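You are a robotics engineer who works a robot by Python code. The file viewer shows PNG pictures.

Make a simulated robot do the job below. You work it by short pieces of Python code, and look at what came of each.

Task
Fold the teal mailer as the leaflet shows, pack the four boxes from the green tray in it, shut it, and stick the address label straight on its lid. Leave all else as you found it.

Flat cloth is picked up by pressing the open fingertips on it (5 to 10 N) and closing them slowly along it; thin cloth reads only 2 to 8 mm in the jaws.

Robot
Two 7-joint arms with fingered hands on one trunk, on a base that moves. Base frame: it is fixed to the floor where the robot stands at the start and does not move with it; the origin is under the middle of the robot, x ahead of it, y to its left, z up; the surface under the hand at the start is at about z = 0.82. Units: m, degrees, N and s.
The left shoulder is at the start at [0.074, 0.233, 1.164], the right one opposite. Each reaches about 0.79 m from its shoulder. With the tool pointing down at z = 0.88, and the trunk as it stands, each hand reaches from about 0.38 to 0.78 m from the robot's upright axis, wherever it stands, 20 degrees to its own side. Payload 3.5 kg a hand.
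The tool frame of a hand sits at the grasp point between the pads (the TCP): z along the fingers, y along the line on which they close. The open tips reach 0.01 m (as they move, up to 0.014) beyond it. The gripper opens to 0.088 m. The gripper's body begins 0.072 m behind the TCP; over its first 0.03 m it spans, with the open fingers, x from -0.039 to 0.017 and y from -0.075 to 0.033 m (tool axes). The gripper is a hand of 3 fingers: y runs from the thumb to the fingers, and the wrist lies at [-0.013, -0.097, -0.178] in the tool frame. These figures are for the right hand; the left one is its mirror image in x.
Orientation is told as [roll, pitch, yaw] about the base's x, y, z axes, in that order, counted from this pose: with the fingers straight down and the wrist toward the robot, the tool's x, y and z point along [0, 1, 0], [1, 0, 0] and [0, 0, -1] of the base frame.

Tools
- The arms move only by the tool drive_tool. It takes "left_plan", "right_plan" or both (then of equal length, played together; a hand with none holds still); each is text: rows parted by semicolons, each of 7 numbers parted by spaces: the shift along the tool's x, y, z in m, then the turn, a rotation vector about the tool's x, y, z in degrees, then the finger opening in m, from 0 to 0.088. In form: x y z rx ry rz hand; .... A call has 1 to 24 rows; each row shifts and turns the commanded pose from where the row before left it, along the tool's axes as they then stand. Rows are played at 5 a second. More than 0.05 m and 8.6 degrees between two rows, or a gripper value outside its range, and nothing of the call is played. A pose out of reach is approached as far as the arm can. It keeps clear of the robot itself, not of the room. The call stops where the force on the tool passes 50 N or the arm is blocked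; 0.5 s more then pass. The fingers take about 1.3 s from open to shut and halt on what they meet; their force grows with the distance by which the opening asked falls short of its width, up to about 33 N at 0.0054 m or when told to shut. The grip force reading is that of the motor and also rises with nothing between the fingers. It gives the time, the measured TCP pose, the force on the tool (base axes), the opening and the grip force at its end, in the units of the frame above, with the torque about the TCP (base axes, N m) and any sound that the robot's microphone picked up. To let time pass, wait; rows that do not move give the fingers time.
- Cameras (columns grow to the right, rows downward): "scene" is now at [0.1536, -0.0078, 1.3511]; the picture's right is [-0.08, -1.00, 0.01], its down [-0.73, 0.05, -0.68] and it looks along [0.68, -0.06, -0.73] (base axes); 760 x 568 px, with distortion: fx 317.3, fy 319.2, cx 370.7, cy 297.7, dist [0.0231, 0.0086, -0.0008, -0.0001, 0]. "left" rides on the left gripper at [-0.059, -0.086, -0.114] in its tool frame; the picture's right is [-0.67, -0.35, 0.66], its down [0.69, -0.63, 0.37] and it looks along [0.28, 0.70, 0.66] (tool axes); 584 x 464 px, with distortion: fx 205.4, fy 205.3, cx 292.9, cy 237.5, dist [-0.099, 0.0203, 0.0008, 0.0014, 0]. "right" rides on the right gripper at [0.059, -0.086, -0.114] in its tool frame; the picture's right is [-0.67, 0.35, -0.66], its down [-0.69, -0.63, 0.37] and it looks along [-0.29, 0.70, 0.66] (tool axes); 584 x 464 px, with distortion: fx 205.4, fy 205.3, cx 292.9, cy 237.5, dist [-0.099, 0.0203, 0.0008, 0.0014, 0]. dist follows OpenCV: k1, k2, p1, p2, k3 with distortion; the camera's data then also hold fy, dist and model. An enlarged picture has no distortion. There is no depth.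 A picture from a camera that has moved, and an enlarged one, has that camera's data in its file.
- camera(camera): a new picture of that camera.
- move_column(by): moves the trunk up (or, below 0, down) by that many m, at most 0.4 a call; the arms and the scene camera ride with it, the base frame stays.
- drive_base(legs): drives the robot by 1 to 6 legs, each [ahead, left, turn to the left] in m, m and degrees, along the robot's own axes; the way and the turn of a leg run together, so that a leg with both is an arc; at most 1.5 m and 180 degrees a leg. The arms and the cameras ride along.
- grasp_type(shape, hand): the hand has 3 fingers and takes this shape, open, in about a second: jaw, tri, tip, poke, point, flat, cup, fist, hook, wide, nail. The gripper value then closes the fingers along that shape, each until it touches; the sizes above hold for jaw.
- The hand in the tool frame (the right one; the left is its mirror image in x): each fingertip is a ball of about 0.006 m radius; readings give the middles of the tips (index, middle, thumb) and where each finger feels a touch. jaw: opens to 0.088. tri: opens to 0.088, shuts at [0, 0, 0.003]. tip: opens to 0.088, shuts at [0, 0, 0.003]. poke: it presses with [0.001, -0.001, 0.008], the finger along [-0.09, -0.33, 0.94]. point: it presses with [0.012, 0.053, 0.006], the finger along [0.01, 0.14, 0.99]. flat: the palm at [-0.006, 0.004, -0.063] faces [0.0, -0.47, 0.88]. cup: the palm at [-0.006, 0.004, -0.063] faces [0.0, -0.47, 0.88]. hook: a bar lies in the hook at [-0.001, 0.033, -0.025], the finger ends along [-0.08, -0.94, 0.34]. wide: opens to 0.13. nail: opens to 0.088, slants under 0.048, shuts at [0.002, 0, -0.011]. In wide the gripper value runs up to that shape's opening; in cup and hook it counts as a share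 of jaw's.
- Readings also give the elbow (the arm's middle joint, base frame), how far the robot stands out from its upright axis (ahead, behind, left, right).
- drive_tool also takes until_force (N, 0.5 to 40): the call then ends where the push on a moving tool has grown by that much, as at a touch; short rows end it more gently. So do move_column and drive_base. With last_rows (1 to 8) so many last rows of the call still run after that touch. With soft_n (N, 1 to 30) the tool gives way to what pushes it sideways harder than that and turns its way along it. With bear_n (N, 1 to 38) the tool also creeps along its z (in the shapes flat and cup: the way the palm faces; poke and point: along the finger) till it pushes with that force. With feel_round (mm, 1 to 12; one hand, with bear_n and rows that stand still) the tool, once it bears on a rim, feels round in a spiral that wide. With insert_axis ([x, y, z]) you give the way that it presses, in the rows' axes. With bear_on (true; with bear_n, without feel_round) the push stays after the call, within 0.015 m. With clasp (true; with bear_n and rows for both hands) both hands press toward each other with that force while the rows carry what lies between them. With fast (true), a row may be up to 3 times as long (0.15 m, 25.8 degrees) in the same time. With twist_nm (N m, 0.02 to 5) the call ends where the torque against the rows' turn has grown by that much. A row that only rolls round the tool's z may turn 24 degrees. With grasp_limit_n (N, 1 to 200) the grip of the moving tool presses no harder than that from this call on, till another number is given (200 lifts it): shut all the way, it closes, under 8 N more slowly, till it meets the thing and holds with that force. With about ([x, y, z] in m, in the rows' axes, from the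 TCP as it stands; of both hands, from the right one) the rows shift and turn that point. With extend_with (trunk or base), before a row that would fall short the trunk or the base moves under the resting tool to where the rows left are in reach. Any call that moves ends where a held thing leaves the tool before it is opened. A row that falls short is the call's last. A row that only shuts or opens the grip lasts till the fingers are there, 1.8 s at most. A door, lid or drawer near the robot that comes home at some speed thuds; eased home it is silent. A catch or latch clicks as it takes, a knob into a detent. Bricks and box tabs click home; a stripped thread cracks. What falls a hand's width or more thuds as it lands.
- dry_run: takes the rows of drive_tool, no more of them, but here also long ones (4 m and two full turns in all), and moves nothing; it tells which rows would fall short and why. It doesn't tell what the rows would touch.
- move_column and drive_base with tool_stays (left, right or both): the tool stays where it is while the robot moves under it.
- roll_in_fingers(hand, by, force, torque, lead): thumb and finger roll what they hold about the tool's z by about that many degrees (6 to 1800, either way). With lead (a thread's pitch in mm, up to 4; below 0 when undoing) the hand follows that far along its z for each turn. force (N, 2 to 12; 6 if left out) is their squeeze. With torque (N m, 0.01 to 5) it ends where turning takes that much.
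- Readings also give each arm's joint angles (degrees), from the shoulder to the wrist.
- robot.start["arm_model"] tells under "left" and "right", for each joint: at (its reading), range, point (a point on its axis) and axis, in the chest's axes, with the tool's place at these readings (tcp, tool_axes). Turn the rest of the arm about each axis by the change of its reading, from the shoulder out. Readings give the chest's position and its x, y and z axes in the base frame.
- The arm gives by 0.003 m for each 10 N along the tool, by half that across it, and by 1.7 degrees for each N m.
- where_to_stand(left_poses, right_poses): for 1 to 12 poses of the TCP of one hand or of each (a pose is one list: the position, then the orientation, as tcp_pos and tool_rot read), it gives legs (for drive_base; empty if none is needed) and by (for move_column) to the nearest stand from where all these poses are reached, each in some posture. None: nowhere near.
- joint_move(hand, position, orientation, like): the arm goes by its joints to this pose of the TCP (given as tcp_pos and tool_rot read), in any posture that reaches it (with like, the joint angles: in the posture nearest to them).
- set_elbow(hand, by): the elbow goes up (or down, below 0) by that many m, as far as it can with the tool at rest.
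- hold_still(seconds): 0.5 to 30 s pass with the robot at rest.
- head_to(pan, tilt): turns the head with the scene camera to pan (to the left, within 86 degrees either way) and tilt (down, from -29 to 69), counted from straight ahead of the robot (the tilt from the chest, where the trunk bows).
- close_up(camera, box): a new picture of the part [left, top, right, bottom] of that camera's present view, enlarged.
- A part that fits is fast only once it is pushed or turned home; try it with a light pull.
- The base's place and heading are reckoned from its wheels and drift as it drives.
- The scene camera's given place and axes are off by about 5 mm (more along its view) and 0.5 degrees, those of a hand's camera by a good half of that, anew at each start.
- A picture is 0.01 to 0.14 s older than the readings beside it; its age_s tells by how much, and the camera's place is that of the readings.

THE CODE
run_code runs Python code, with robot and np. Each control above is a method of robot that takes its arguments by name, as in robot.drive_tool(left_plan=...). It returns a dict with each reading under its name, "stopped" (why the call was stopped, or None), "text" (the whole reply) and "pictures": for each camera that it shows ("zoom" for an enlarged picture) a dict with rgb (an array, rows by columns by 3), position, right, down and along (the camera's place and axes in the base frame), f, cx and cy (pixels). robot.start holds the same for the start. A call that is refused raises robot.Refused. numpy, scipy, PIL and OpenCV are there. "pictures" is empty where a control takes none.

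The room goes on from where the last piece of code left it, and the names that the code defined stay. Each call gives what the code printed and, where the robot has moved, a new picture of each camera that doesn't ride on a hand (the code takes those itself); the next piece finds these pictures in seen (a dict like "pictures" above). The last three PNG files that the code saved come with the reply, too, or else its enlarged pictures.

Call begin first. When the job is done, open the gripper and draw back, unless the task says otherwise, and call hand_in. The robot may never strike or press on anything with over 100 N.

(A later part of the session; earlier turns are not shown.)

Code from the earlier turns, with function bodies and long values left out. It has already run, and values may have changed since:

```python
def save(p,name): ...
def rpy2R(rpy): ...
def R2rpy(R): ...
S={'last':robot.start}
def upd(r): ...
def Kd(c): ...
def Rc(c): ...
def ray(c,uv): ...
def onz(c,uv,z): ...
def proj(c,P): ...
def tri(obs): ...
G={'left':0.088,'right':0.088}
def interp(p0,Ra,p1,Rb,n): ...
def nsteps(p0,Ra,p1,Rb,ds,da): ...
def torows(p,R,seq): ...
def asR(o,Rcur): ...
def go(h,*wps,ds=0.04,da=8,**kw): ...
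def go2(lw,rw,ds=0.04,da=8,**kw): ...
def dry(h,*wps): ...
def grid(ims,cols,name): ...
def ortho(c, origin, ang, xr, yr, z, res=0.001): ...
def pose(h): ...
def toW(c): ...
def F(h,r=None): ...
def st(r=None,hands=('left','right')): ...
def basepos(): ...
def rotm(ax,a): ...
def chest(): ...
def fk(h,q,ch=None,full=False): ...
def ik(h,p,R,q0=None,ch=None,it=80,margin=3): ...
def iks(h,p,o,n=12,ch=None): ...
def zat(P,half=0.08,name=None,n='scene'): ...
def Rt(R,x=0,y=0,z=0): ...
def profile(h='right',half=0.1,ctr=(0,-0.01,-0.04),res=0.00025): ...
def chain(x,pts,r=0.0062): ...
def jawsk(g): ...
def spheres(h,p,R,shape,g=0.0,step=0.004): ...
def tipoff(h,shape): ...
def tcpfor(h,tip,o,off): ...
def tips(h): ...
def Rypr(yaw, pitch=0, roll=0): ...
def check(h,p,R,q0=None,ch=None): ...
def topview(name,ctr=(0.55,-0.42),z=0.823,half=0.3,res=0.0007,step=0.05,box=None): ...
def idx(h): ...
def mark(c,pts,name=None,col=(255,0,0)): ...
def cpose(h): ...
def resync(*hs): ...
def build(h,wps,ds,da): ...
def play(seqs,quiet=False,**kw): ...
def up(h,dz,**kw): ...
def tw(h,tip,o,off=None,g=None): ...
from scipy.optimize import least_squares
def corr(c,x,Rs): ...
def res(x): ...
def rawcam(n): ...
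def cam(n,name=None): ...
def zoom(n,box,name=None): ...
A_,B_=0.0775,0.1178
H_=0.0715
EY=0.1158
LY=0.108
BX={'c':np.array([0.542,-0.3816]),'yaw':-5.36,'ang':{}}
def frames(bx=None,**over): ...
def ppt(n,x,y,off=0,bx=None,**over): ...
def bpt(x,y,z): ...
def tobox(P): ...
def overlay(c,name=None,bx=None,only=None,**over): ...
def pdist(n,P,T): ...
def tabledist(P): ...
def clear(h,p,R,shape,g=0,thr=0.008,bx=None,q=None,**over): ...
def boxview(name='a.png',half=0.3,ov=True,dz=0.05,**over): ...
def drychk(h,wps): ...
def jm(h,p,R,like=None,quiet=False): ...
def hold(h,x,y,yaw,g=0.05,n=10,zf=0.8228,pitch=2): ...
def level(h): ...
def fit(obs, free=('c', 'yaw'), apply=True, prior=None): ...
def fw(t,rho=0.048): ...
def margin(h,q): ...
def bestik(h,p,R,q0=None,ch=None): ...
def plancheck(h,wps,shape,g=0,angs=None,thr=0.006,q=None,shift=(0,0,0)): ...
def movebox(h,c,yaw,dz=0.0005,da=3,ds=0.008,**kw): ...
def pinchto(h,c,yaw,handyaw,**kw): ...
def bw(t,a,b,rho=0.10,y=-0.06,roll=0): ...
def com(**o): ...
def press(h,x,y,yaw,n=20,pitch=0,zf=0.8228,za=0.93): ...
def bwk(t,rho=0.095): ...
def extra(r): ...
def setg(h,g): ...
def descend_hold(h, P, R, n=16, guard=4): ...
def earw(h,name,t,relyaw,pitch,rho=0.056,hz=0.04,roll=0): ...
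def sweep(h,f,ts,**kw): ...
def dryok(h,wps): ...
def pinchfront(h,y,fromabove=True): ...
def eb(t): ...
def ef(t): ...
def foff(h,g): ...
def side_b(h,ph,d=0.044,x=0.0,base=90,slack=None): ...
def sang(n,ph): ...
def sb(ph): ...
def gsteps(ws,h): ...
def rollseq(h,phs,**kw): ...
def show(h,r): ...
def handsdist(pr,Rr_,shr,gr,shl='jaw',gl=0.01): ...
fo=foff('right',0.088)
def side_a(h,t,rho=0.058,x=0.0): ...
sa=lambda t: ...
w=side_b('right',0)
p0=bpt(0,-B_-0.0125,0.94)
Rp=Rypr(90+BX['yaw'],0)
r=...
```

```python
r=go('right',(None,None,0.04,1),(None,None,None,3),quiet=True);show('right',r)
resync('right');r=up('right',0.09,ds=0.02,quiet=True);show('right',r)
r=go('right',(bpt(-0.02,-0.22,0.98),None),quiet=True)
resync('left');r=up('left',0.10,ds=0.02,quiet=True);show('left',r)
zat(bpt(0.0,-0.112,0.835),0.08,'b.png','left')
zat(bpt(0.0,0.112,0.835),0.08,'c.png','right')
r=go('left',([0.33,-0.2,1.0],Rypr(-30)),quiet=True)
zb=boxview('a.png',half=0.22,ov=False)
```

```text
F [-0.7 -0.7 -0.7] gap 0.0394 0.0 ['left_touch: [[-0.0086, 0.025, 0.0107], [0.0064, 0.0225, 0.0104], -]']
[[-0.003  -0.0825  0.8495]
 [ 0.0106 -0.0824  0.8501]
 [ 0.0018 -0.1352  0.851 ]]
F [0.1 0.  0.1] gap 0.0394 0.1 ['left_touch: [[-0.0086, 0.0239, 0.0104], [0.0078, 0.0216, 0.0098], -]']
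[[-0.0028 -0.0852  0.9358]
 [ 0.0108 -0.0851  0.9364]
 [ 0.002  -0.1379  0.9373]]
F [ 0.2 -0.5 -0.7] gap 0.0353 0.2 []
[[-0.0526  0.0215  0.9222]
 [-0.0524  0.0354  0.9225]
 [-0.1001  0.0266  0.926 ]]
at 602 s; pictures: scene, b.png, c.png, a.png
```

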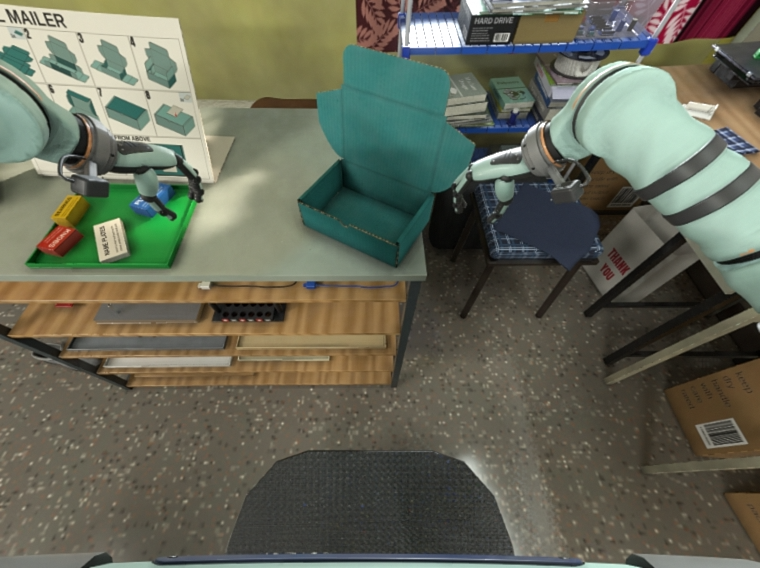

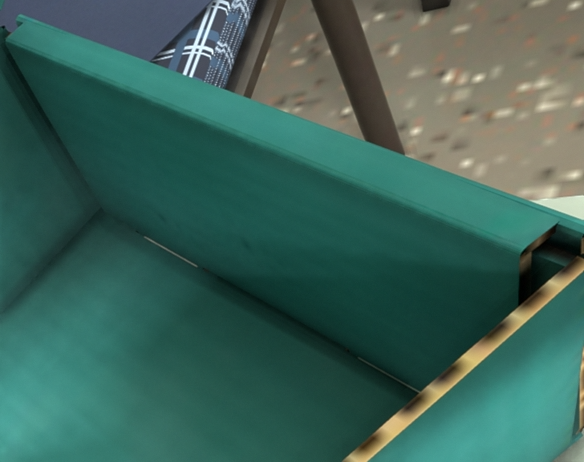

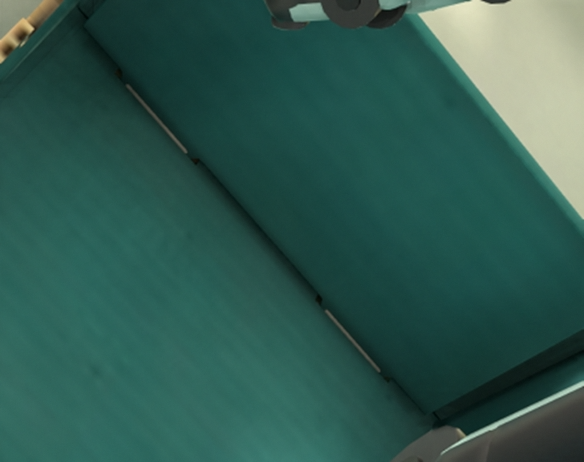

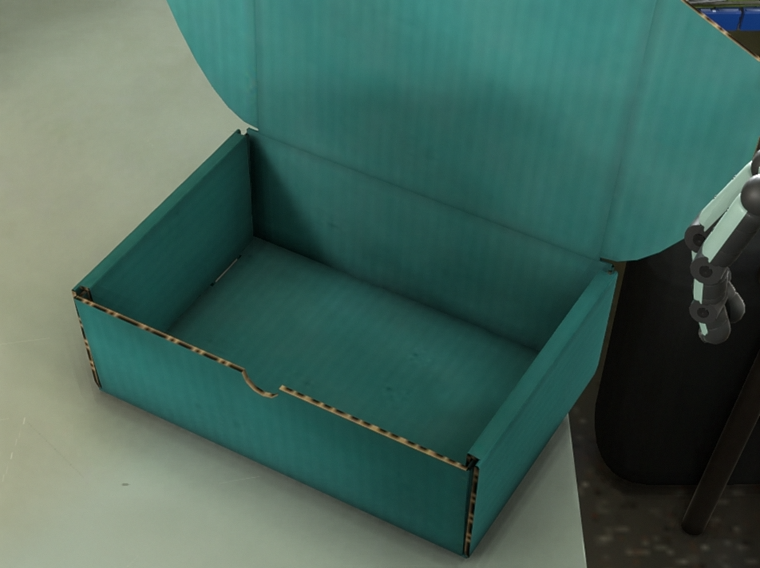

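```python
BX['ang'].update(sang('R',180))
fit([(zb,'front',-A_-H_,-EY,(466,467),-0.001),(zb,'front',-A_-H_,EY,(78,296),-0.001),(zb,'floor',-0.0795,-EY,(463,553),-0.001),(zb,'floor',-0.0795,EY,(103,390),-0.001),(zb,'back',A_+H_,-EY,(614,264)),(zb,'back',A_+H_,EY,(249,128)),(zb,'floor',A_,0.111,(254,237),0.001)],('c','yaw','front','back'))
pinchfront('left',0.03)
r=pinchto('left',(0.45,-0.43),-12,-8)
r=pinchto('left',(0.445,-0.40),0,2)
BX['c']=np.array([0.445,-0.40]);BX['yaw']=0
setg('left',0.034);r=up('left',0.07,quiet=True)
r=go2([([0.30,-0.22,1.05],Rypr(-30))],[([0.30,-0.74,1.05],Rypr(30))],quiet=True)
r=upd(robot.drive_base(legs=[[0.06,0.25,0]]));resync();print(basepos(),extra(r))
zb=boxview('a.png',half=0.22,ov=False)
```

```text
fit [ 0.4746 -0.4792] -30.0 {'front': np.float64(87.5), 'back': np.float64(85.9), 'lid': np.float64(0.8), 'earBR': np.float64(90.5), 'earFR': 89, 'earBL': 89, 'earFL': 88, 'outL': 90, 'spL': 90.0, 'inL': 90.0, 'outR': 90, 'spR': 90.0, 'inR': 90.0} res [ 1.2 -0.6 -1.5  0.1 -0.9  1.5 -0.1  1.9 -0.7 -1.1 -1.  -0.6  3.1 -1.5]
['left_mean force: [-0.01, 0.0, 0.2]', 'left_touch: [[-0.0047, -0.002, 0.003], [0.0091, -0.0024, 0.003], [-0.0001, -0.0057, 0.0023]]', 'right_mean force: [0.08, -0.15, -0.1]']
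left p [ 0.4215 -0.4121  0.8579] rot [  0.    0.3 -29.7] F [0.4 1.  0.2] gap 0.0002 gf 33.1 q [81, 43, -81, 81, 76, -50, 51]
[[-0.0785  0.0267  0.8552]
 [-0.0784  0.0404  0.8551]
 [-0.087   0.0311  0.8563]]
['left_touch: [[-0.0053, -0.0028, 0.0033], [0.0082, -0.001, 0.0038], [-0.0003, -0.0052, 0.0017]]']
left p [ 0.3794 -0.3819  0.859 ] rot [-0.1 -0.2 -8.3] F [ 0.2 -0.8  0.5] gap 0.0002 gf 32.7 q [79, 49, -82, 98, 63, -69, 93]
['left_touch: [[-0.0051, -0.0021, 0.0034], [0.0094, -0.0028, 0.0042], [-0.0003, -0.0057, 0.0017]]']
left p [ 0.3135 -0.3648  0.8604] rot [-0.1  0.1  1.9] F [ 0.6 -1.3 -0.8] gap 0.0002 gf 33.1 q [77, 54, -83, 114, 63, -86, 117]
(array([-0.1321, -0.2407,  0.    ]), 0.09999999999999964) []
at 622 s; pictures: scene, a.png
```

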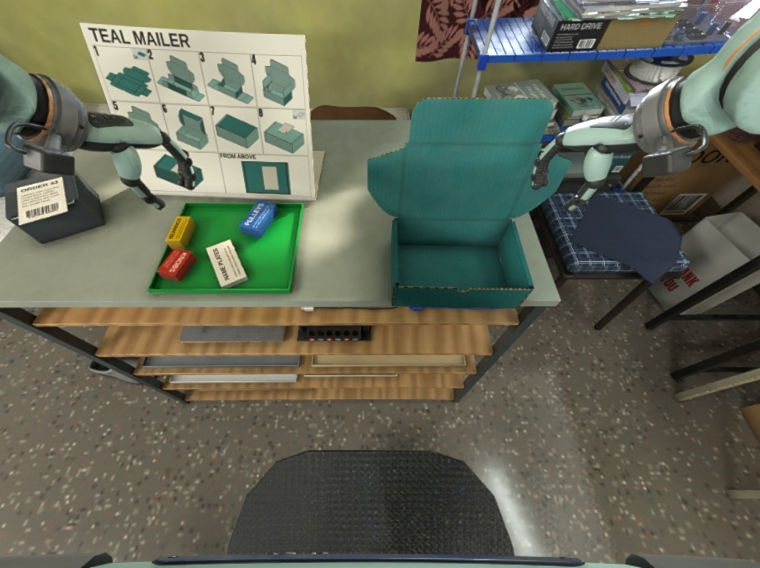

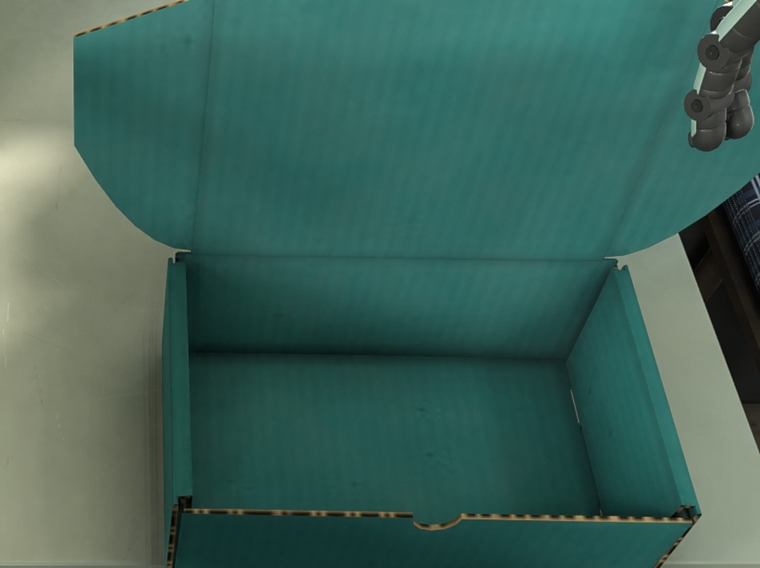

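```python
BX['c']=np.array([0.395,-0.40])
fit([(zb,'front',-A_-H_,-EY,(694,520),-0.001),(zb,'front',-A_-H_,EY,(180,510),-0.001),(zb,'back',A_+H_,-EY,(617,259)),(zb,'back',A_+H_,EY,(177,253)),(zb,'floor',A_,-0.111,(567,360),0.001),(zb,'floor',A_,0.111,(190,352),0.001),(zb,'wingL',A_+H_+0.122,LY+0.062,(75,36))],('c','yaw','front','back','lid'))
r=go('left',(bpt(-0.07,0.10,0.98),Rypr(-10)),quiet=True)
pinchfront('left',0.028)
r=pinchto('left',(0.455,-0.395),0,0)
BX['c']=np.array([0.455,-0.395]);BX['yaw']=0
setg('left',0.034);r=up('left',0.07,quiet=True)
r=go('left',([0.25,0.16,1.08],Rypr(-30)),quiet=True)
zb=boxview('a.png',half=0.22,ov=False)
zt=zoom('scene',[135,185,320,310],'b.png')
```

```text
fit [ 0.3872 -0.4007] -1.4 {'front': np.float64(89.7), 'back': np.float64(83.1), 'lid': np.float64(3.5), 'earBR': np.float64(90.5), 'earFR': 89, 'earBL': 89, 'earFL': 88, 'outL': 90, 'spL': 90.0, 'inL': 90.0, 'outR': 90, 'spR': 90.0, 'inR': 90.0} res [ 0.3  0.3  1.5 -0.5  1.6  0.3  1.2 -1.   1.   0.  -5.8  0.1 -0.1 -0. ]
['left_mean force: [0.21, -0.07, 0.07]', 'left_touch: [[-0.0051, 0.0005, 0.0021], [0.009, 0.0009, 0.0027], [0.0001, -0.0019, 0.0026]]', 'right_mean force: [-0.08, 0.06, -0.06]']
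left p [ 0.3106 -0.3731  0.8622] rot [ 0.2 -0.3 -1.7] F [0.1 0.1 0.2] gap 0.0001 gf 32.8 q [97, 9, -92, 90, 78, -97, 138]
[[-0.074   0.0202  0.8609]
 [-0.0729  0.0343  0.8591]
 [-0.0825  0.0265  0.8603]]
['left_touch: [[-0.0043, 0.0003, 0.0031], [0.0092, 0.0013, 0.0035], [0.0006, -0.0018, 0.0024]]']
left p [ 0.3772 -0.367   0.8621] rot [ 0.1  0.1 -0.3] F [-0.1  0.9 -0.1] gap 0.0001 gf 33.1 q [95, 9, -90, 76, 75, -88, 124]
at 641 s; pictures: scene, a.png, b.png
```

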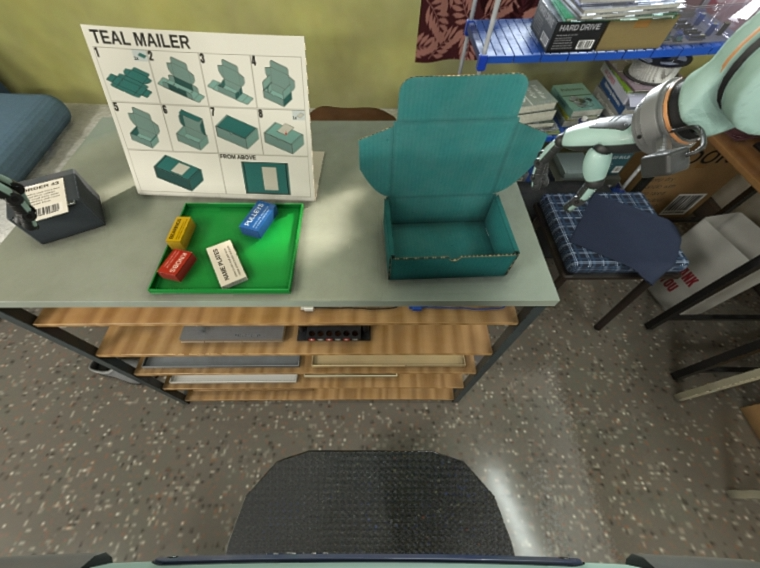

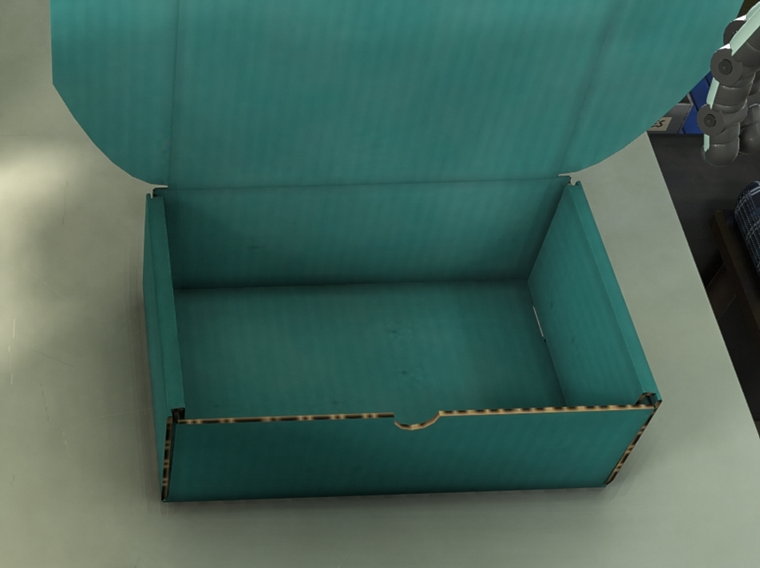

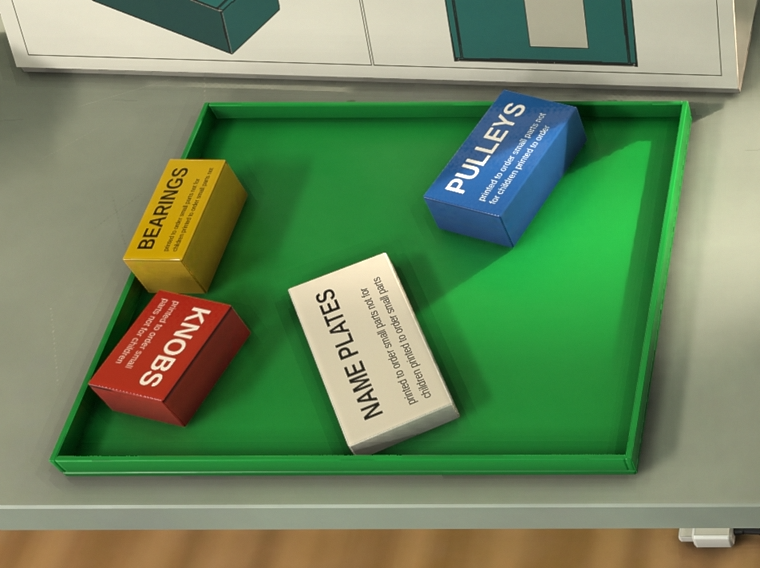

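```python
fit([(zb,'front',-A_-H_,-EY,(654,406),-0.001),(zb,'front',-A_-H_,EY,(176,421),-0.001),(zb,'back',A_+H_,-EY,(571,176)),(zb,'back',A_+H_,EY,(155,188)),(zb,'floor',A_,-0.111,(528,279),0.001),(zb,'floor',A_,0.111,(176,289),0.001),(zb,'floor',-0.0795,-EY,(606,487),-0.001),(zb,'floor',-0.0795,EY,(169,501),-0.001)],('c','yaw','front','back'))
def cuboid(c,top,bots,z0=0.823):
    def P(x):
        cx,cy,a,L,W,H=x;e1=np.array([np.cos(a),np.sin(a),0]);e2=np.array([-e1[1],e1[0],0])
        return [np.array([cx,cy,z0+H])+s*L/2*e1+t*W/2*e2 for s,t in((1,1),(1,-1),(-1,-1),(-1,1))]
    def res(x):
        T=P(x);o=[proj(c,T[i])[0]-top[i] for i in range(4)]+[proj(c,T[i]-[0,0,x[5]])[0]-uv for i,uv in bots]
        return np.ravel(o)
    m=np.mean([onz(c,u,0.85) for u in top],0)
    s=least_squares(res,[m[0],m[1],0,0.06,0.04,0.03]);print(s.x[:2],'yaw %.1f'%np.degrees(s.x[2]),'LWH',s.x[3:],'res',np.round(s.fun).astype(int).tolist())
    return dict(c=s.x[:2],yaw=np.degrees(s.x[2]),L=s.x[3],W=s.x[4],H=s.x[5],top=P(s.x))
IT={}
IT['yellow']=cuboid(zt,[(168,159),(223,159),(180,261),(124,259)],[(2,(205,297)),(1,(247,193))])
IT['red']=cuboid(zt,[(158,291),(229,305),(164,400),(89,385)],[(2,(185,426)),(1,(249,332))])
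IT['white']=cuboid(zt,[(288,289),(385,252),(453,404),(349,446)],[(2,(460,416))])
IT['blue']=cuboid(zt,[(506,91),(577,107),(501,217),(424,198)],[(2,(512,248)),(3,(438,228)),(1,(585,140))])
print('tray',[onz(zt,u,0.838) for u in ((205,102),(690,101),(637,459),(52,460))],[onz(zt,u,0.82) for u in ((636,473),(64,474))])
r=go('left',([0.36,0.12,1.0],Rypr(-20)),quiet=True)
cl=zat([0.46,0.06,0.84],0.14,None,'left')
mark(cl,np.vstack([IT[k]['top'] for k in IT]),'a.png');
```

```text
fit [ 0.4589 -0.3914] 2.2 {'front': np.float64(87.8), 'back': np.float64(85.0), 'lid': np.float64(3.5), 'earBR': np.float64(90.5), 'earFR': 89, 'earBL': 89, 'earFL': 88, 'outL': 90, 'spL': 90.0, 'inL': 90.0, 'outR': 90, 'spR': 90.0, 'inR': 90.0} res [ 1.8  0.1  1.4 -0.8  2.2 -0.1  1.8 -1.1  1.5 -1.4 -8.7 -1.5 -1.4  2.2  1.1  1.2]
[0.4851 0.1723] yaw 0.2 LWH [0.0715 0.0285 0.0264] res [1, -1, 0, -1, 0, 0, -1, 2, 1, -2, -1, 1]
[0.4009 0.1545] yaw -13.1 LWH [0.0596 0.0393 0.0208] res [0, 0, 0, 0, -1, 0, 0, 0, 1, 0, 0, 0]
[0.4093 0.0599] yaw 30.0 LWH [0.1112 0.0501 0.0105] res [0, 0, 0, 0, 0, -1, 0, 1, 0, 0]
[0.5302 0.0132] yaw -18.0 LWH [0.0854 0.0441 0.0225] res [-1, 0, -1, 1, -2, 0, 0, 0, 0, -1, 1, 0, 2, -1]
tray [array([0.5767, 0.1908, 0.838 ]), array([ 0.5781, -0.0801,  0.838 ]), array([ 0.3392, -0.0839,  0.838 ]), array([0.3376, 0.1869, 0.838 ])] [array([ 0.3431, -0.079 ,  0.82  ]), array([0.3414, 0.1933, 0.82  ])]
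at 642 s; pictures: scene, a.png
```

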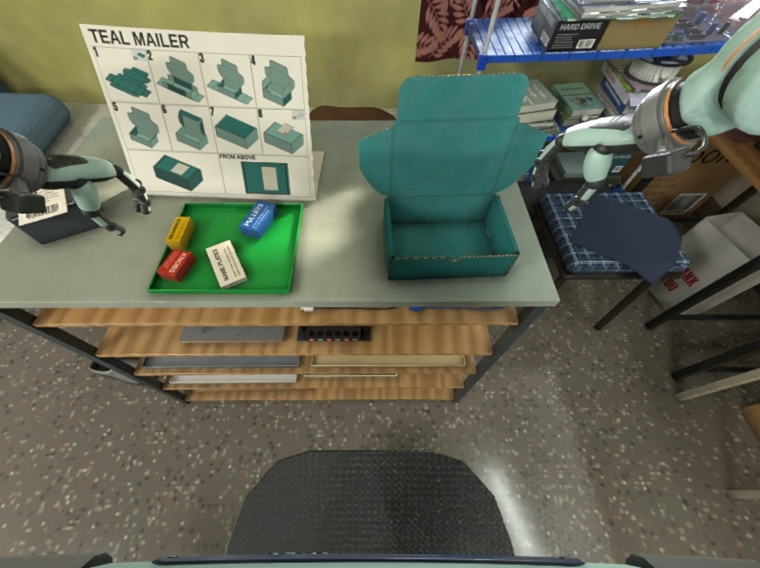

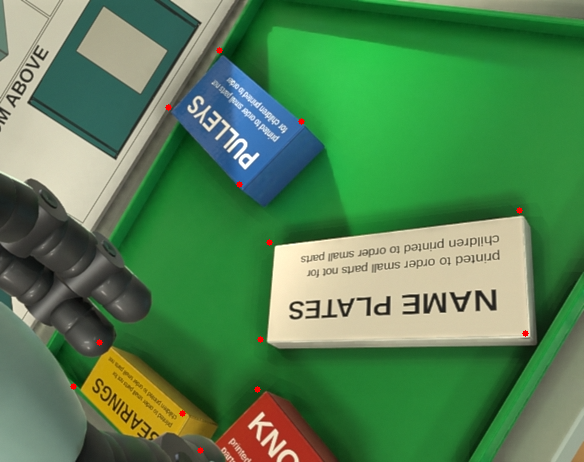

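```python
for a,b in (((288,289),(267,345)),((385,252),(275,245)),((453,404),(527,216)),((349,446),(536,338)),((577,107),(224,55)),((506,91),(173,113)),((424,198),(244,189)),((501,217),(309,126)),((229,305),(267,391)),((223,159),(111,346))):
    p,e=tri([(zt,a),(cl,b)]);print(p,np.round(e,4))
print({k:v['top'][0][2] for k,v in IT.items()})
```

```text
[0.4425 0.1095 0.833 ] [0.0021 0.0021]
[0.4676 0.0656 0.8337] [0.0016 0.0016]
[0.3719 0.0107 0.8328] [0.0016 0.0016]
[0.3457 0.0531 0.8355] [0.0018 0.0018]
[ 0.5645 -0.0206  0.8428] [0.0022 0.0022]
[0.5799 0.022  0.8404] [0.0022 0.0022]
[0.4954 0.0479 0.844 ] [0.0018 0.0018]
[0.4816 0.0053 0.8435] [0.0026 0.0026]
[0.4202 0.1256 0.848 ] [0.0016 0.0016]
[0.5148 0.1557 0.8506] [0.0031 0.0031]
{'yellow': np.float64(0.849431996616869), 'red': np.float64(0.8438486443726235), 'white': np.float64(0.8334518366916047), 'blue': np.float64(0.8455220701791789)}
at 642 s; pictures: none, as the robot has not moved
```

```python
r=go('left',([0.27,0.05,1.03],Rypr(-30)),quiet=True)
r=go('right',([0.27,-0.60,1.05],Rypr(30)),quiet=True)
r=upd(robot.drive_base(legs=[[0.07,-0.03,0]]));resync();print(basepos(),extra(r))
r=upd(robot.grasp_type(shape='point',hand='left'));G['left']=0.088
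zb=boxview('a.png',half=0.2,ov=False)
zt=zoom('scene',[90,190,320,345],'b.png')
```

```text
(array([-0.0621, -0.2731,  0.    ]), -0.10000000000000142) []
at 648 s; pictures: scene, a.png, b.png
```

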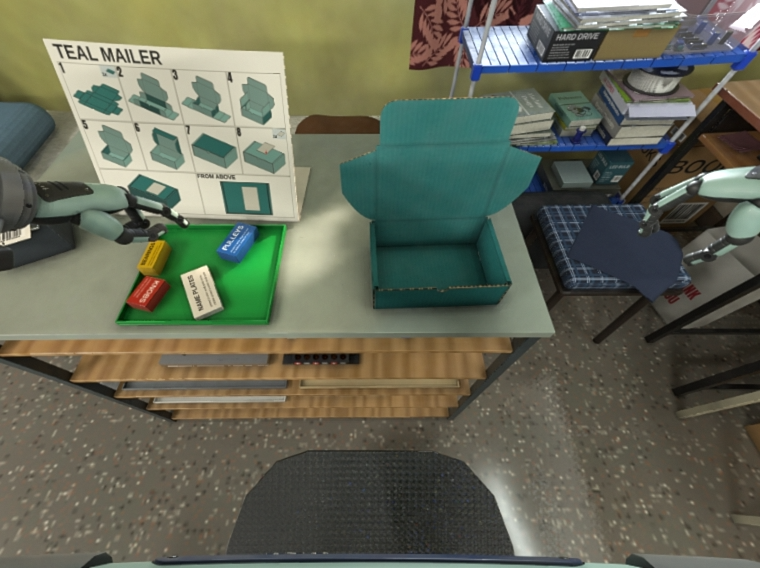

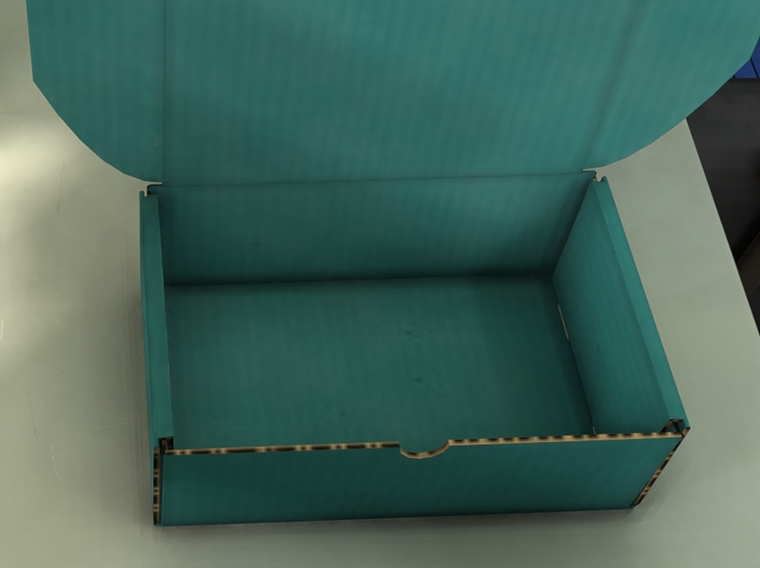

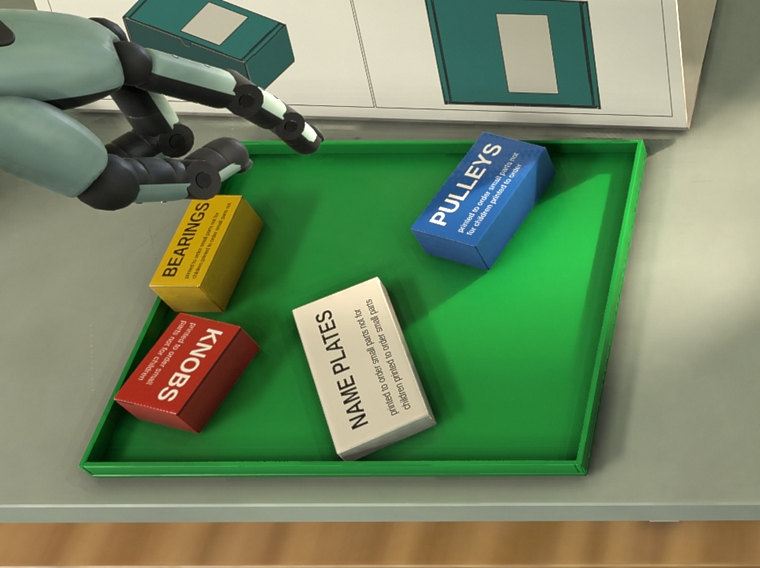

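```python
fit([(zb,'front',-A_-H_,-EY,(683,434),-0.001),(zb,'front',-A_-H_,EY,(165,453),-0.001),(zb,'back',A_+H_,-EY,(595,171)),(zb,'back',A_+H_,EY,(149,184)),(zb,'floor',A_,-0.111,(552,274),0.001),(zb,'floor',-0.0795,-EY,(632,507),-0.001),(zb,'floor',-0.0795,EY,(163,525),-0.001)],('c','yaw','front','back'))
IT['yellow']=cuboid(zt,[(193,195),(243,195),(198,284),(149,284)],[(2,(225,312)),(1,(263,222))])
IT['red']=cuboid(zt,[(180,313),(242,328),(178,414),(114,399)],[(2,(199,432)),(1,(259,349))])
IT['white']=cuboid(zt,[(293,309),(378,277),(430,416),(338,452)],[(2,(437,425))])
IT['blue']=cuboid(zt,[(482,132),(545,148),(476,247),(411,228)],[(2,(488,270)),(3,(425,251)),(1,(555,171))])
e1=tobox(onz(zb,(172,436),0.8985));e2=tobox(onz(zb,(158,196),0.8985));print(e1,e2,tobox(onz(zb,(150,436),0.897)),tobox(onz(zb,(668,420),0.8975)),tobox(onz(zb,(598,182),0.8975)))
ys=(e1[1]+e2[1])/2+0.003
Rl=Rypr(-50,3)
r=go('left',tw('left',bpt(-0.005,ys,0.93),Rl),quiet=True);assert r['ok']
r=go('left',tw('left',bpt(-0.005,ys,0.912),Rl),ds=0.01,quiet=True)
r=go('left',tw('left',bpt(-0.005,ys,0.897),Rl)+(5,),until_force=3,quiet=True);show('left',r)
z=zat(bpt(-0.02,0.115,0.89),0.06,'a.png')
```

```text
fit [ 0.4594 -0.3903] 2.6 {'front': np.float64(86.6), 'back': np.float64(86.1), 'lid': np.float64(3.5), 'earBR': np.float64(90.5), 'earFR': 89, 'earBL': 89, 'earFL': 88, 'outL': 90, 'spL': 90.0, 'inL': 90.0, 'outR': 90, 'spR': 90.0, 'inR': 90.0} res [ 0.3  0.1  0.1 -0.2  1.1 -0.5  0.2  0.1 -0.  -2.8 -1.9  1.8  0.2  1.3]
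[0.4857 0.1726] yaw -0.6 LWH [0.0693 0.0298 0.0261] res [1, -1, -2, 0, 1, 1, -1, 0, -1, -1, 1, 1]
[0.4007 0.1547] yaw -14.6 LWH [0.0592 0.0405 0.0199] res [0, 1, -1, 0, 0, 0, 0, -1, 0, 0, 1, -1]
[0.4081 0.0589] yaw 29.8 LWH [0.111  0.0497 0.0115] res [1, 0, 0, -1, -1, -1, 0, 2, 0, 0]
[0.5307 0.0143] yaw -17.6 LWH [0.0851 0.0452 0.0217] res [1, 0, 0, 0, 0, -1, -1, 1, 1, -1, 0, 0, 0, 0]
[-0.0778  0.1127  0.8985] [0.0682 0.1121 0.8985] [-0.0764  0.1223  0.897 ] [-0.078  -0.1083  0.8975] [ 0.0692 -0.1118  0.8975]
['left_touch: [[-0.0118, 0.0533, 0.004], -, -]', "stopped in row 5 (left hand): the force on the tool changed by as much as was asked; the commanded pose now lies on the row's line, as far along as the tool got"]
F [-0.3 -0.4  1.6] gap 0.0 0.1 ['left_touch: [[-0.0118, 0.0533, 0.004], -, -]', "stopped in row 5 (left hand): the force on the tool changed by as much as was asked; the commanded pose now lies on the row's line, as far along as the tool got"]
[[-0.0044  0.1148  0.9003]
 [-0.0261  0.176   0.945 ]
 [-0.0244  0.1354  0.9215]]
at 653 s; pictures: scene, a.png
```

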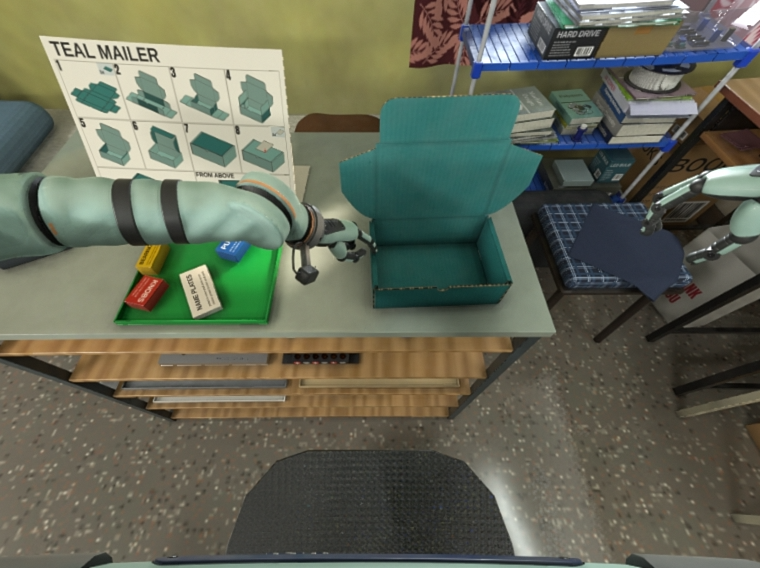

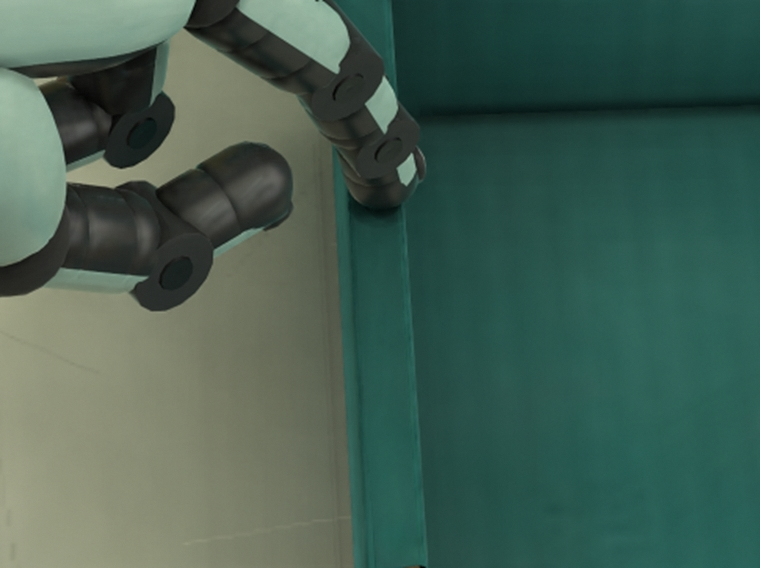

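```python
r=go('left',(None,None,None,9),bear_n=22,quiet=True);show('left',r)
resync('left');r=up('left',0.05,ds=0.01,quiet=True);show('left',r)
r=go('left',([0.40,-0.10,0.97],Rypr(-55)),quiet=True)
r=upd(robot.grasp_type(shape='jaw',hand='left'));G['left']=0.088
zat(bpt(0.0,0.112,0.835),0.08,'c.png','right')
it=IT['white'];Rg=Rypr(it['yaw']-90)
r=go('left',([*it['c'],0.90],Rg,0.07),quiet=True);setg('left',0.07)
r=go('left',([*it['c'],0.86],Rg),ds=0.015,until_force=3)
print(tips('left'))
zat([*it['c'],0.84],0.08,'a.png');cam('left','b.png');
```

```text
F [-2.5  5.1 21.4] gap 0.0 0.0 ['left_touch: [[-0.0116, 0.0535, 0.0023], -, -]', 'heard: click, click']
[[-0.0025  0.1107  0.8982]
 [-0.0247  0.1748  0.9391]
 [-0.0226  0.1334  0.9171]]
F [0.5 0.9 0.8] gap 0.0 0.1 []
[[-0.0029  0.112   0.9335]
 [-0.0243  0.1722  0.9783]
 [-0.0226  0.1315  0.9548]]
left p [0.4075 0.0596 0.86  ] rot [  0.1   1.  -60.6] F [ 1.5 -0.7  0.8] gap 0.0703 gf 0.1 q [61, 87, -74, 101, 132, -44, -41]
[[0.4232 0.0213 0.8567]
 [0.4354 0.0291 0.8562]
 [0.3875 0.0956 0.8569]]
at 665 s; pictures: scene, c.png, a.png, b.png
```

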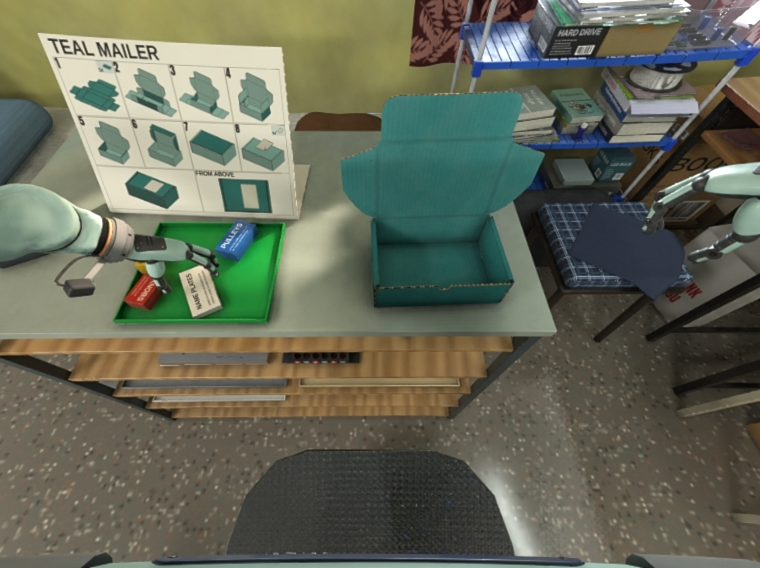

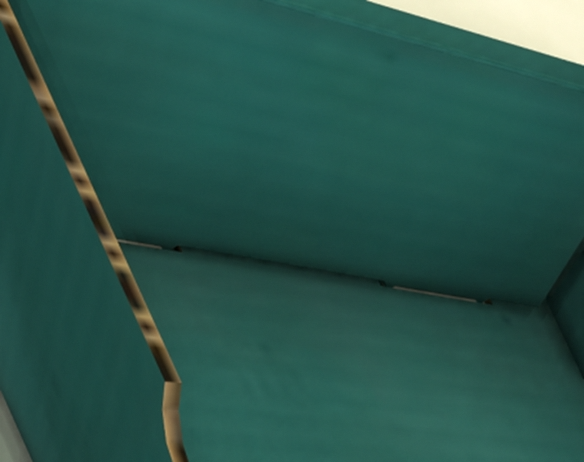

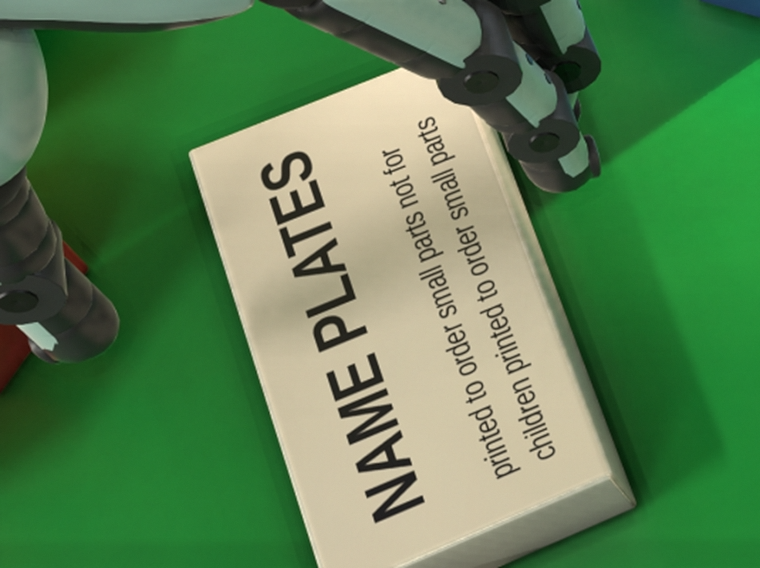

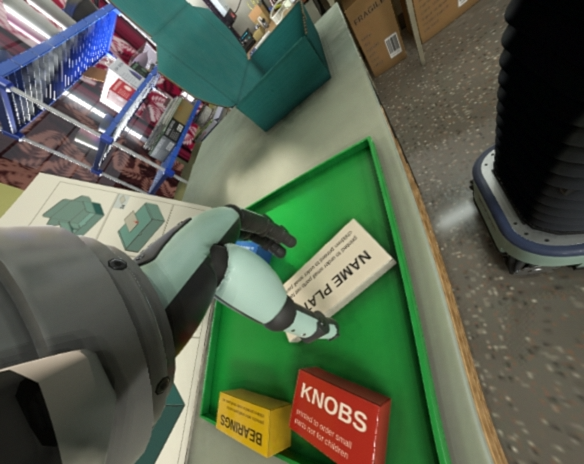

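```python
r=go('left',([*it['c'],0.826],Rg,None,7),until_force=2.5,quiet=True);print(tips('left'),r.get('left_touch'))
zt0=pose('left')[0][2];print(zt0)
resync('left');r=up('left',0.0015,quiet=True)
r=go('left',(None,None,0.0,1),(None,None,None,3),grasp_limit_n=10);print(tips('left'))
```

```text
["stopped in row 7 (left hand): the force on the tool changed by as much as was asked; the commanded pose now lies on the row's line, as far along as the tool got"]
[[0.4244 0.0207 0.8312]
 [0.4366 0.0286 0.8307]
 [0.388  0.0947 0.831 ]] None
0.8342999999999999
['left_mean force: [0.12, -0.05, 0.09]', 'left_touch: [[-0.0056, 0.0231, 0.002], [0.0094, 0.0238, 0.0032], [0.0, -0.0271, 0.0027]]', 'right_mean force: [-0.08, 0.28, 0.23]']
left p [0.4078 0.0598 0.8352] rot [ -0.1   0.7 -60.1] F [-0.4  0.4  0.3] gap 0.0451 gf 9.8 q [58, 85, -74, 99, 131, -41, -43]
[[0.4163 0.0335 0.8321]
 [0.429  0.0401 0.8323]
 [0.3926 0.0874 0.8327]]
at 669 s; pictures: scene
```

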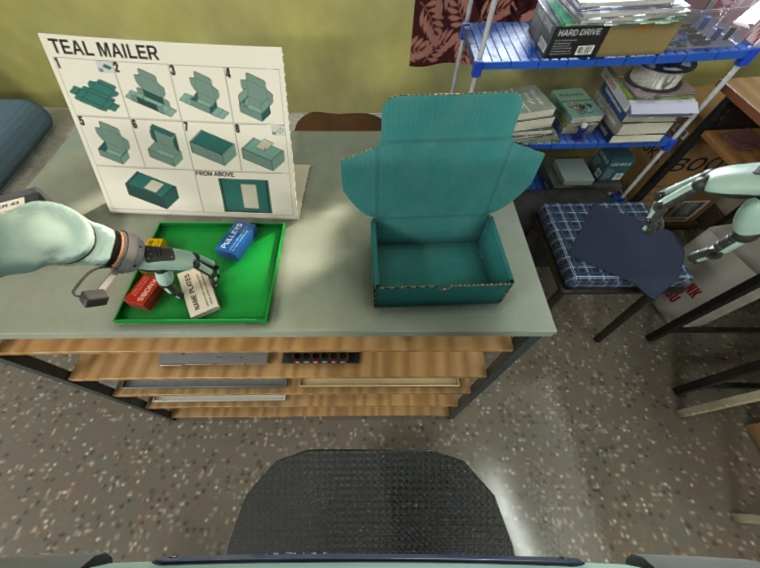

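```python
r=up('left',0.03,ds=0.006);print(r['left_touch'] if 'left_touch' in r else None)
r=upd(robot.hold_still(seconds=0.6));print(extra(r))
zat(pose('left')[0],0.09,'a.png');cam('left','b.png');
```

```text
['left_touch: [[-0.0052, 0.0223, 0.003], [0.009, 0.0225, 0.0026], [0.0003, -0.0274, 0.002]]']
left p [0.4074 0.0587 0.865 ] rot [ -0.1   0.7 -60.1] F [ 0.9  0.1 -1.2] gap 0.0436 gf 10.5 q [60, 88, -72, 102, 132, -44, -40]
[[-0.0052, 0.0223, 0.003], [0.009, 0.0225, 0.0026], [0.0003, -0.0274, 0.002]]
['left_mean force: [-0.14, 0.0, -0.22]', 'left_touch: [[-0.0053, 0.0232, 0.0033], [0.0086, 0.0236, 0.0029], [0.0002, -0.0273, 0.0021]]', 'right_mean force: [-0.32, -0.03, 0.02]']
at 671 s; pictures: scene, a.png, b.png
```

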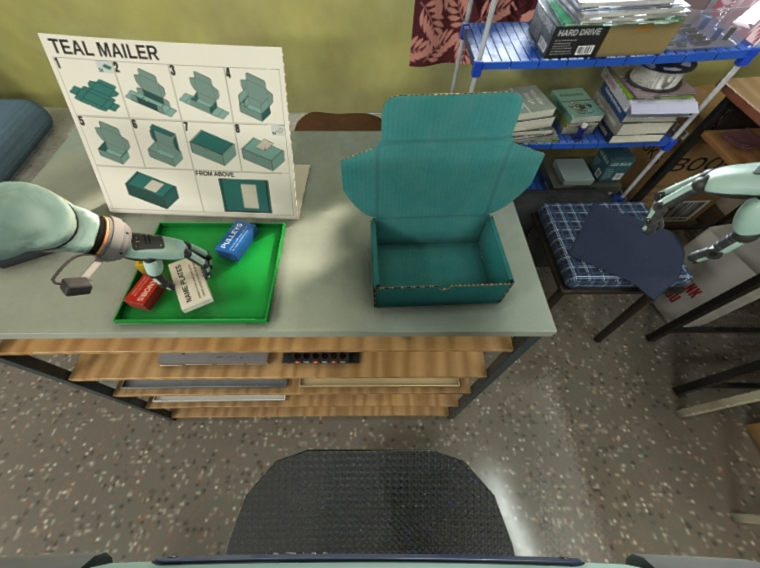

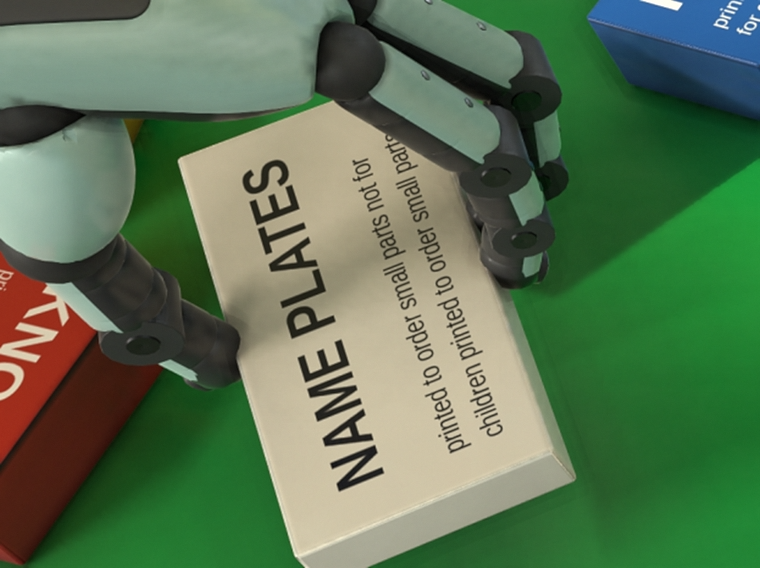

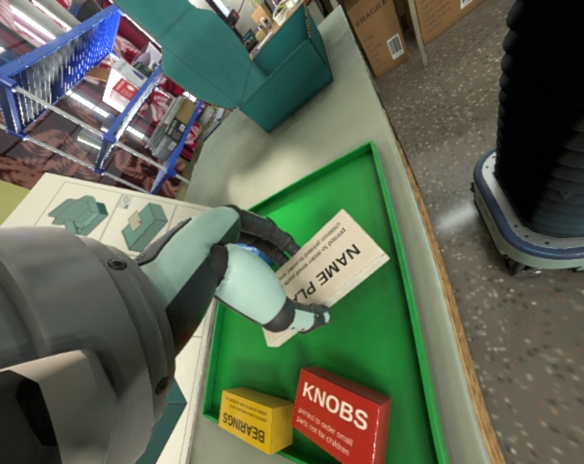

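```python
BX['ang'].update(lid=0)
Rp=Rypr(-90+BX['yaw'],0.5)
tgt=bpt(0.007,-0.012,0.8345)
plancheck('left',[(tgt+[0,0,0.1],Rp),(tgt,Rp)],'jaw',0.05,q=S['last']['left_joint angles'])
w=[([0.41,0.05,0.93],None),(bpt(-0.005,0.16,0.935),Rp),(bpt(0.007,-0.012,0.935),Rp)]
assert dryok('left',w+[(tgt,Rp)])
r=go('left',*w,ds=0.022,da=5);assert r['ok']
zat(pose('left')[0],0.14,'a.png')
r=go('left',(tgt+[0,0,0.015],Rp),ds=0.012,until_force=3)
zat(pose('left')[0],0.14,'b.png');
```

```text
0 e0.000 [93, 18, -75, 61, 123, -62, -17] elb [ 0.31 -0.07  1.13] []
1 e0.000 [84, 11, -76, 51, 118, -56, -27] elb [ 0.3  -0.08  1.07] ['thumb-floor 3', 'index-floor 3', 'middle-floor 3', 'middle-table 6']
['left_touch: [[-0.0036, 0.0233, 0.0027], [0.0088, 0.0231, 0.0026], [0.0002, -0.0275, 0.0021]]']
left p [ 0.4664 -0.4021  0.938 ] rot [ -0.   -0.6 -87.4] F [ 0.1 -0.4 -1.2] gap 0.0436 gf 9.7 q [94, 19, -77, 63, 124, -60, -16]
['left_touch: [[-0.0042, 0.0223, 0.0037], [0.0094, 0.0236, 0.0031], [-0.0006, -0.0267, 0.003]]']
left p [ 0.4673 -0.4033  0.8507] rot [ -0.   -0.6 -87.4] F [-0.   0.8 -1. ] gap 0.0439 gf 10.4 q [86, 13, -77, 55, 118, -56, -24]
at 680 s; pictures: scene, a.png, b.png
```

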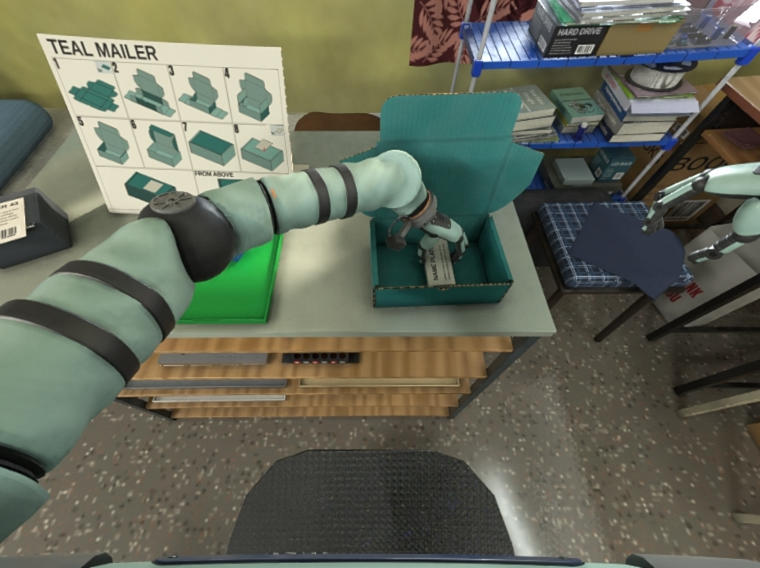

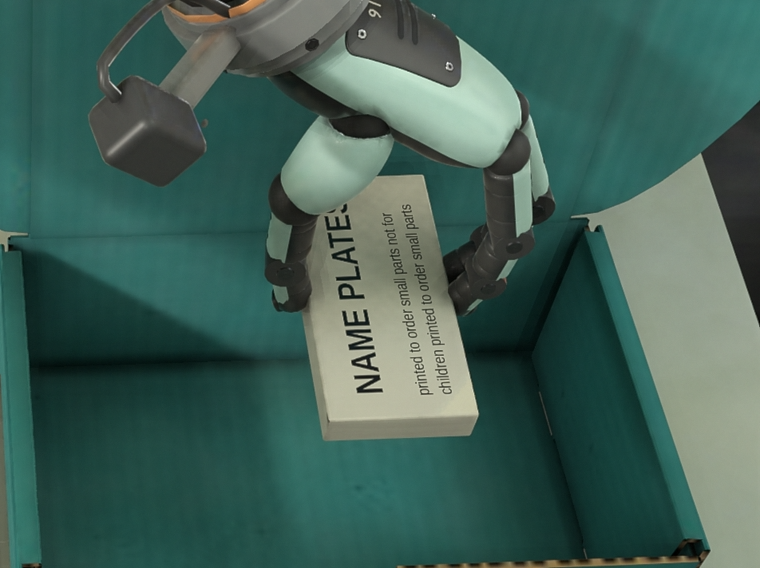

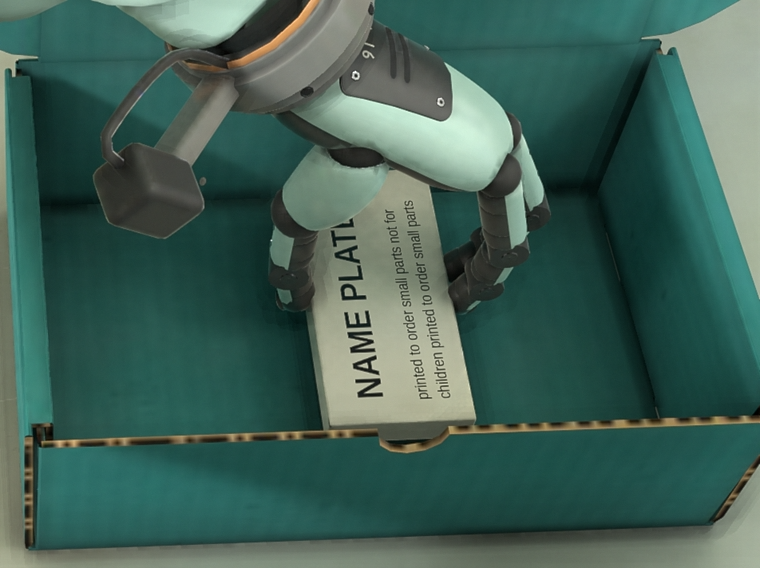

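```python
def setdown(h,P,R,g,z_up=0.94):
    r=go(h,(P,R,None,5),until_force=2.5,quiet=True);print('down at',tobox(pose(h)[0]),F(h))
    resync(h);r=go(h,(None,None,g,1),(None,None,None,2),quiet=True);print(r[h+'_finger_gap'],r.get(h+'_touch'))
    r=up(h,0.03,ds=0.008,quiet=True);print(r.get(h+'_touch'))
    r=up(h,z_up-cpose(h)[0][2],ds=0.025,quiet=True)
setdown('left',tgt-[0,0,0.005],Rp,0.06)
r=go('left',([0.36,-0.10,0.98],Rypr(-50)),([0.30,0.22,1.0],Rypr(-20)),quiet=True)
it=IT['blue'];Rg=Rypr(it['yaw']+90)
w=[([0.33,-0.40,1.02],Rypr(55)),([0.42,-0.10,0.97],Rg),([*it['c'],0.90],Rg)]
plancheck('right',w,'jaw',0.06,q=S['last']['right_joint angles']);print(dryok('right',w+[([*it['c'],0.84],Rg)]))
zb=boxview('a.png',half=0.2,ov=False)
```

```text
['left_touch: [[-0.0034, 0.0235, 0.0038], [0.0089, 0.0235, 0.0022], [-0.0002, -0.0273, 0.0019]]', "stopped in row 5 (left hand): the force on the tool changed by as much as was asked; the commanded pose now lies on the row's line, as far along as the tool got"]
down at [ 0.0082 -0.0139  0.8349] [-0.5081 -0.438  -0.1   ]
0.06 None
None
0 e0.000 [61, 70, -36, 135, 106, -83, 45] elb [ 0.19 -0.75  1.12] []
1 e0.000 [83, 11, -53, 76, 90, -81, 25] elb [ 0.3  -0.46  1.08] []
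2 e0.070 [95, -20, -49, 9, 93, -53, -22] elb [ 0.25 -0.33  1.09] []
right hand would fall short: row 3, 4 (row 3: the arm is stretched; short by 0.073 m and 0.0 degrees; no clear posture reaches the last pose from here; it does with the base 0.1 m ahead and 0.0 to the left and the trunk moved by -0.15; with extend_with the robot looks for a place from which the rows are in reach)
right fingertips at the last pose, as now bent (base frame): [[0.53, -0.094, 0.836], 
False
at 691 s; pictures: scene, a.png
```

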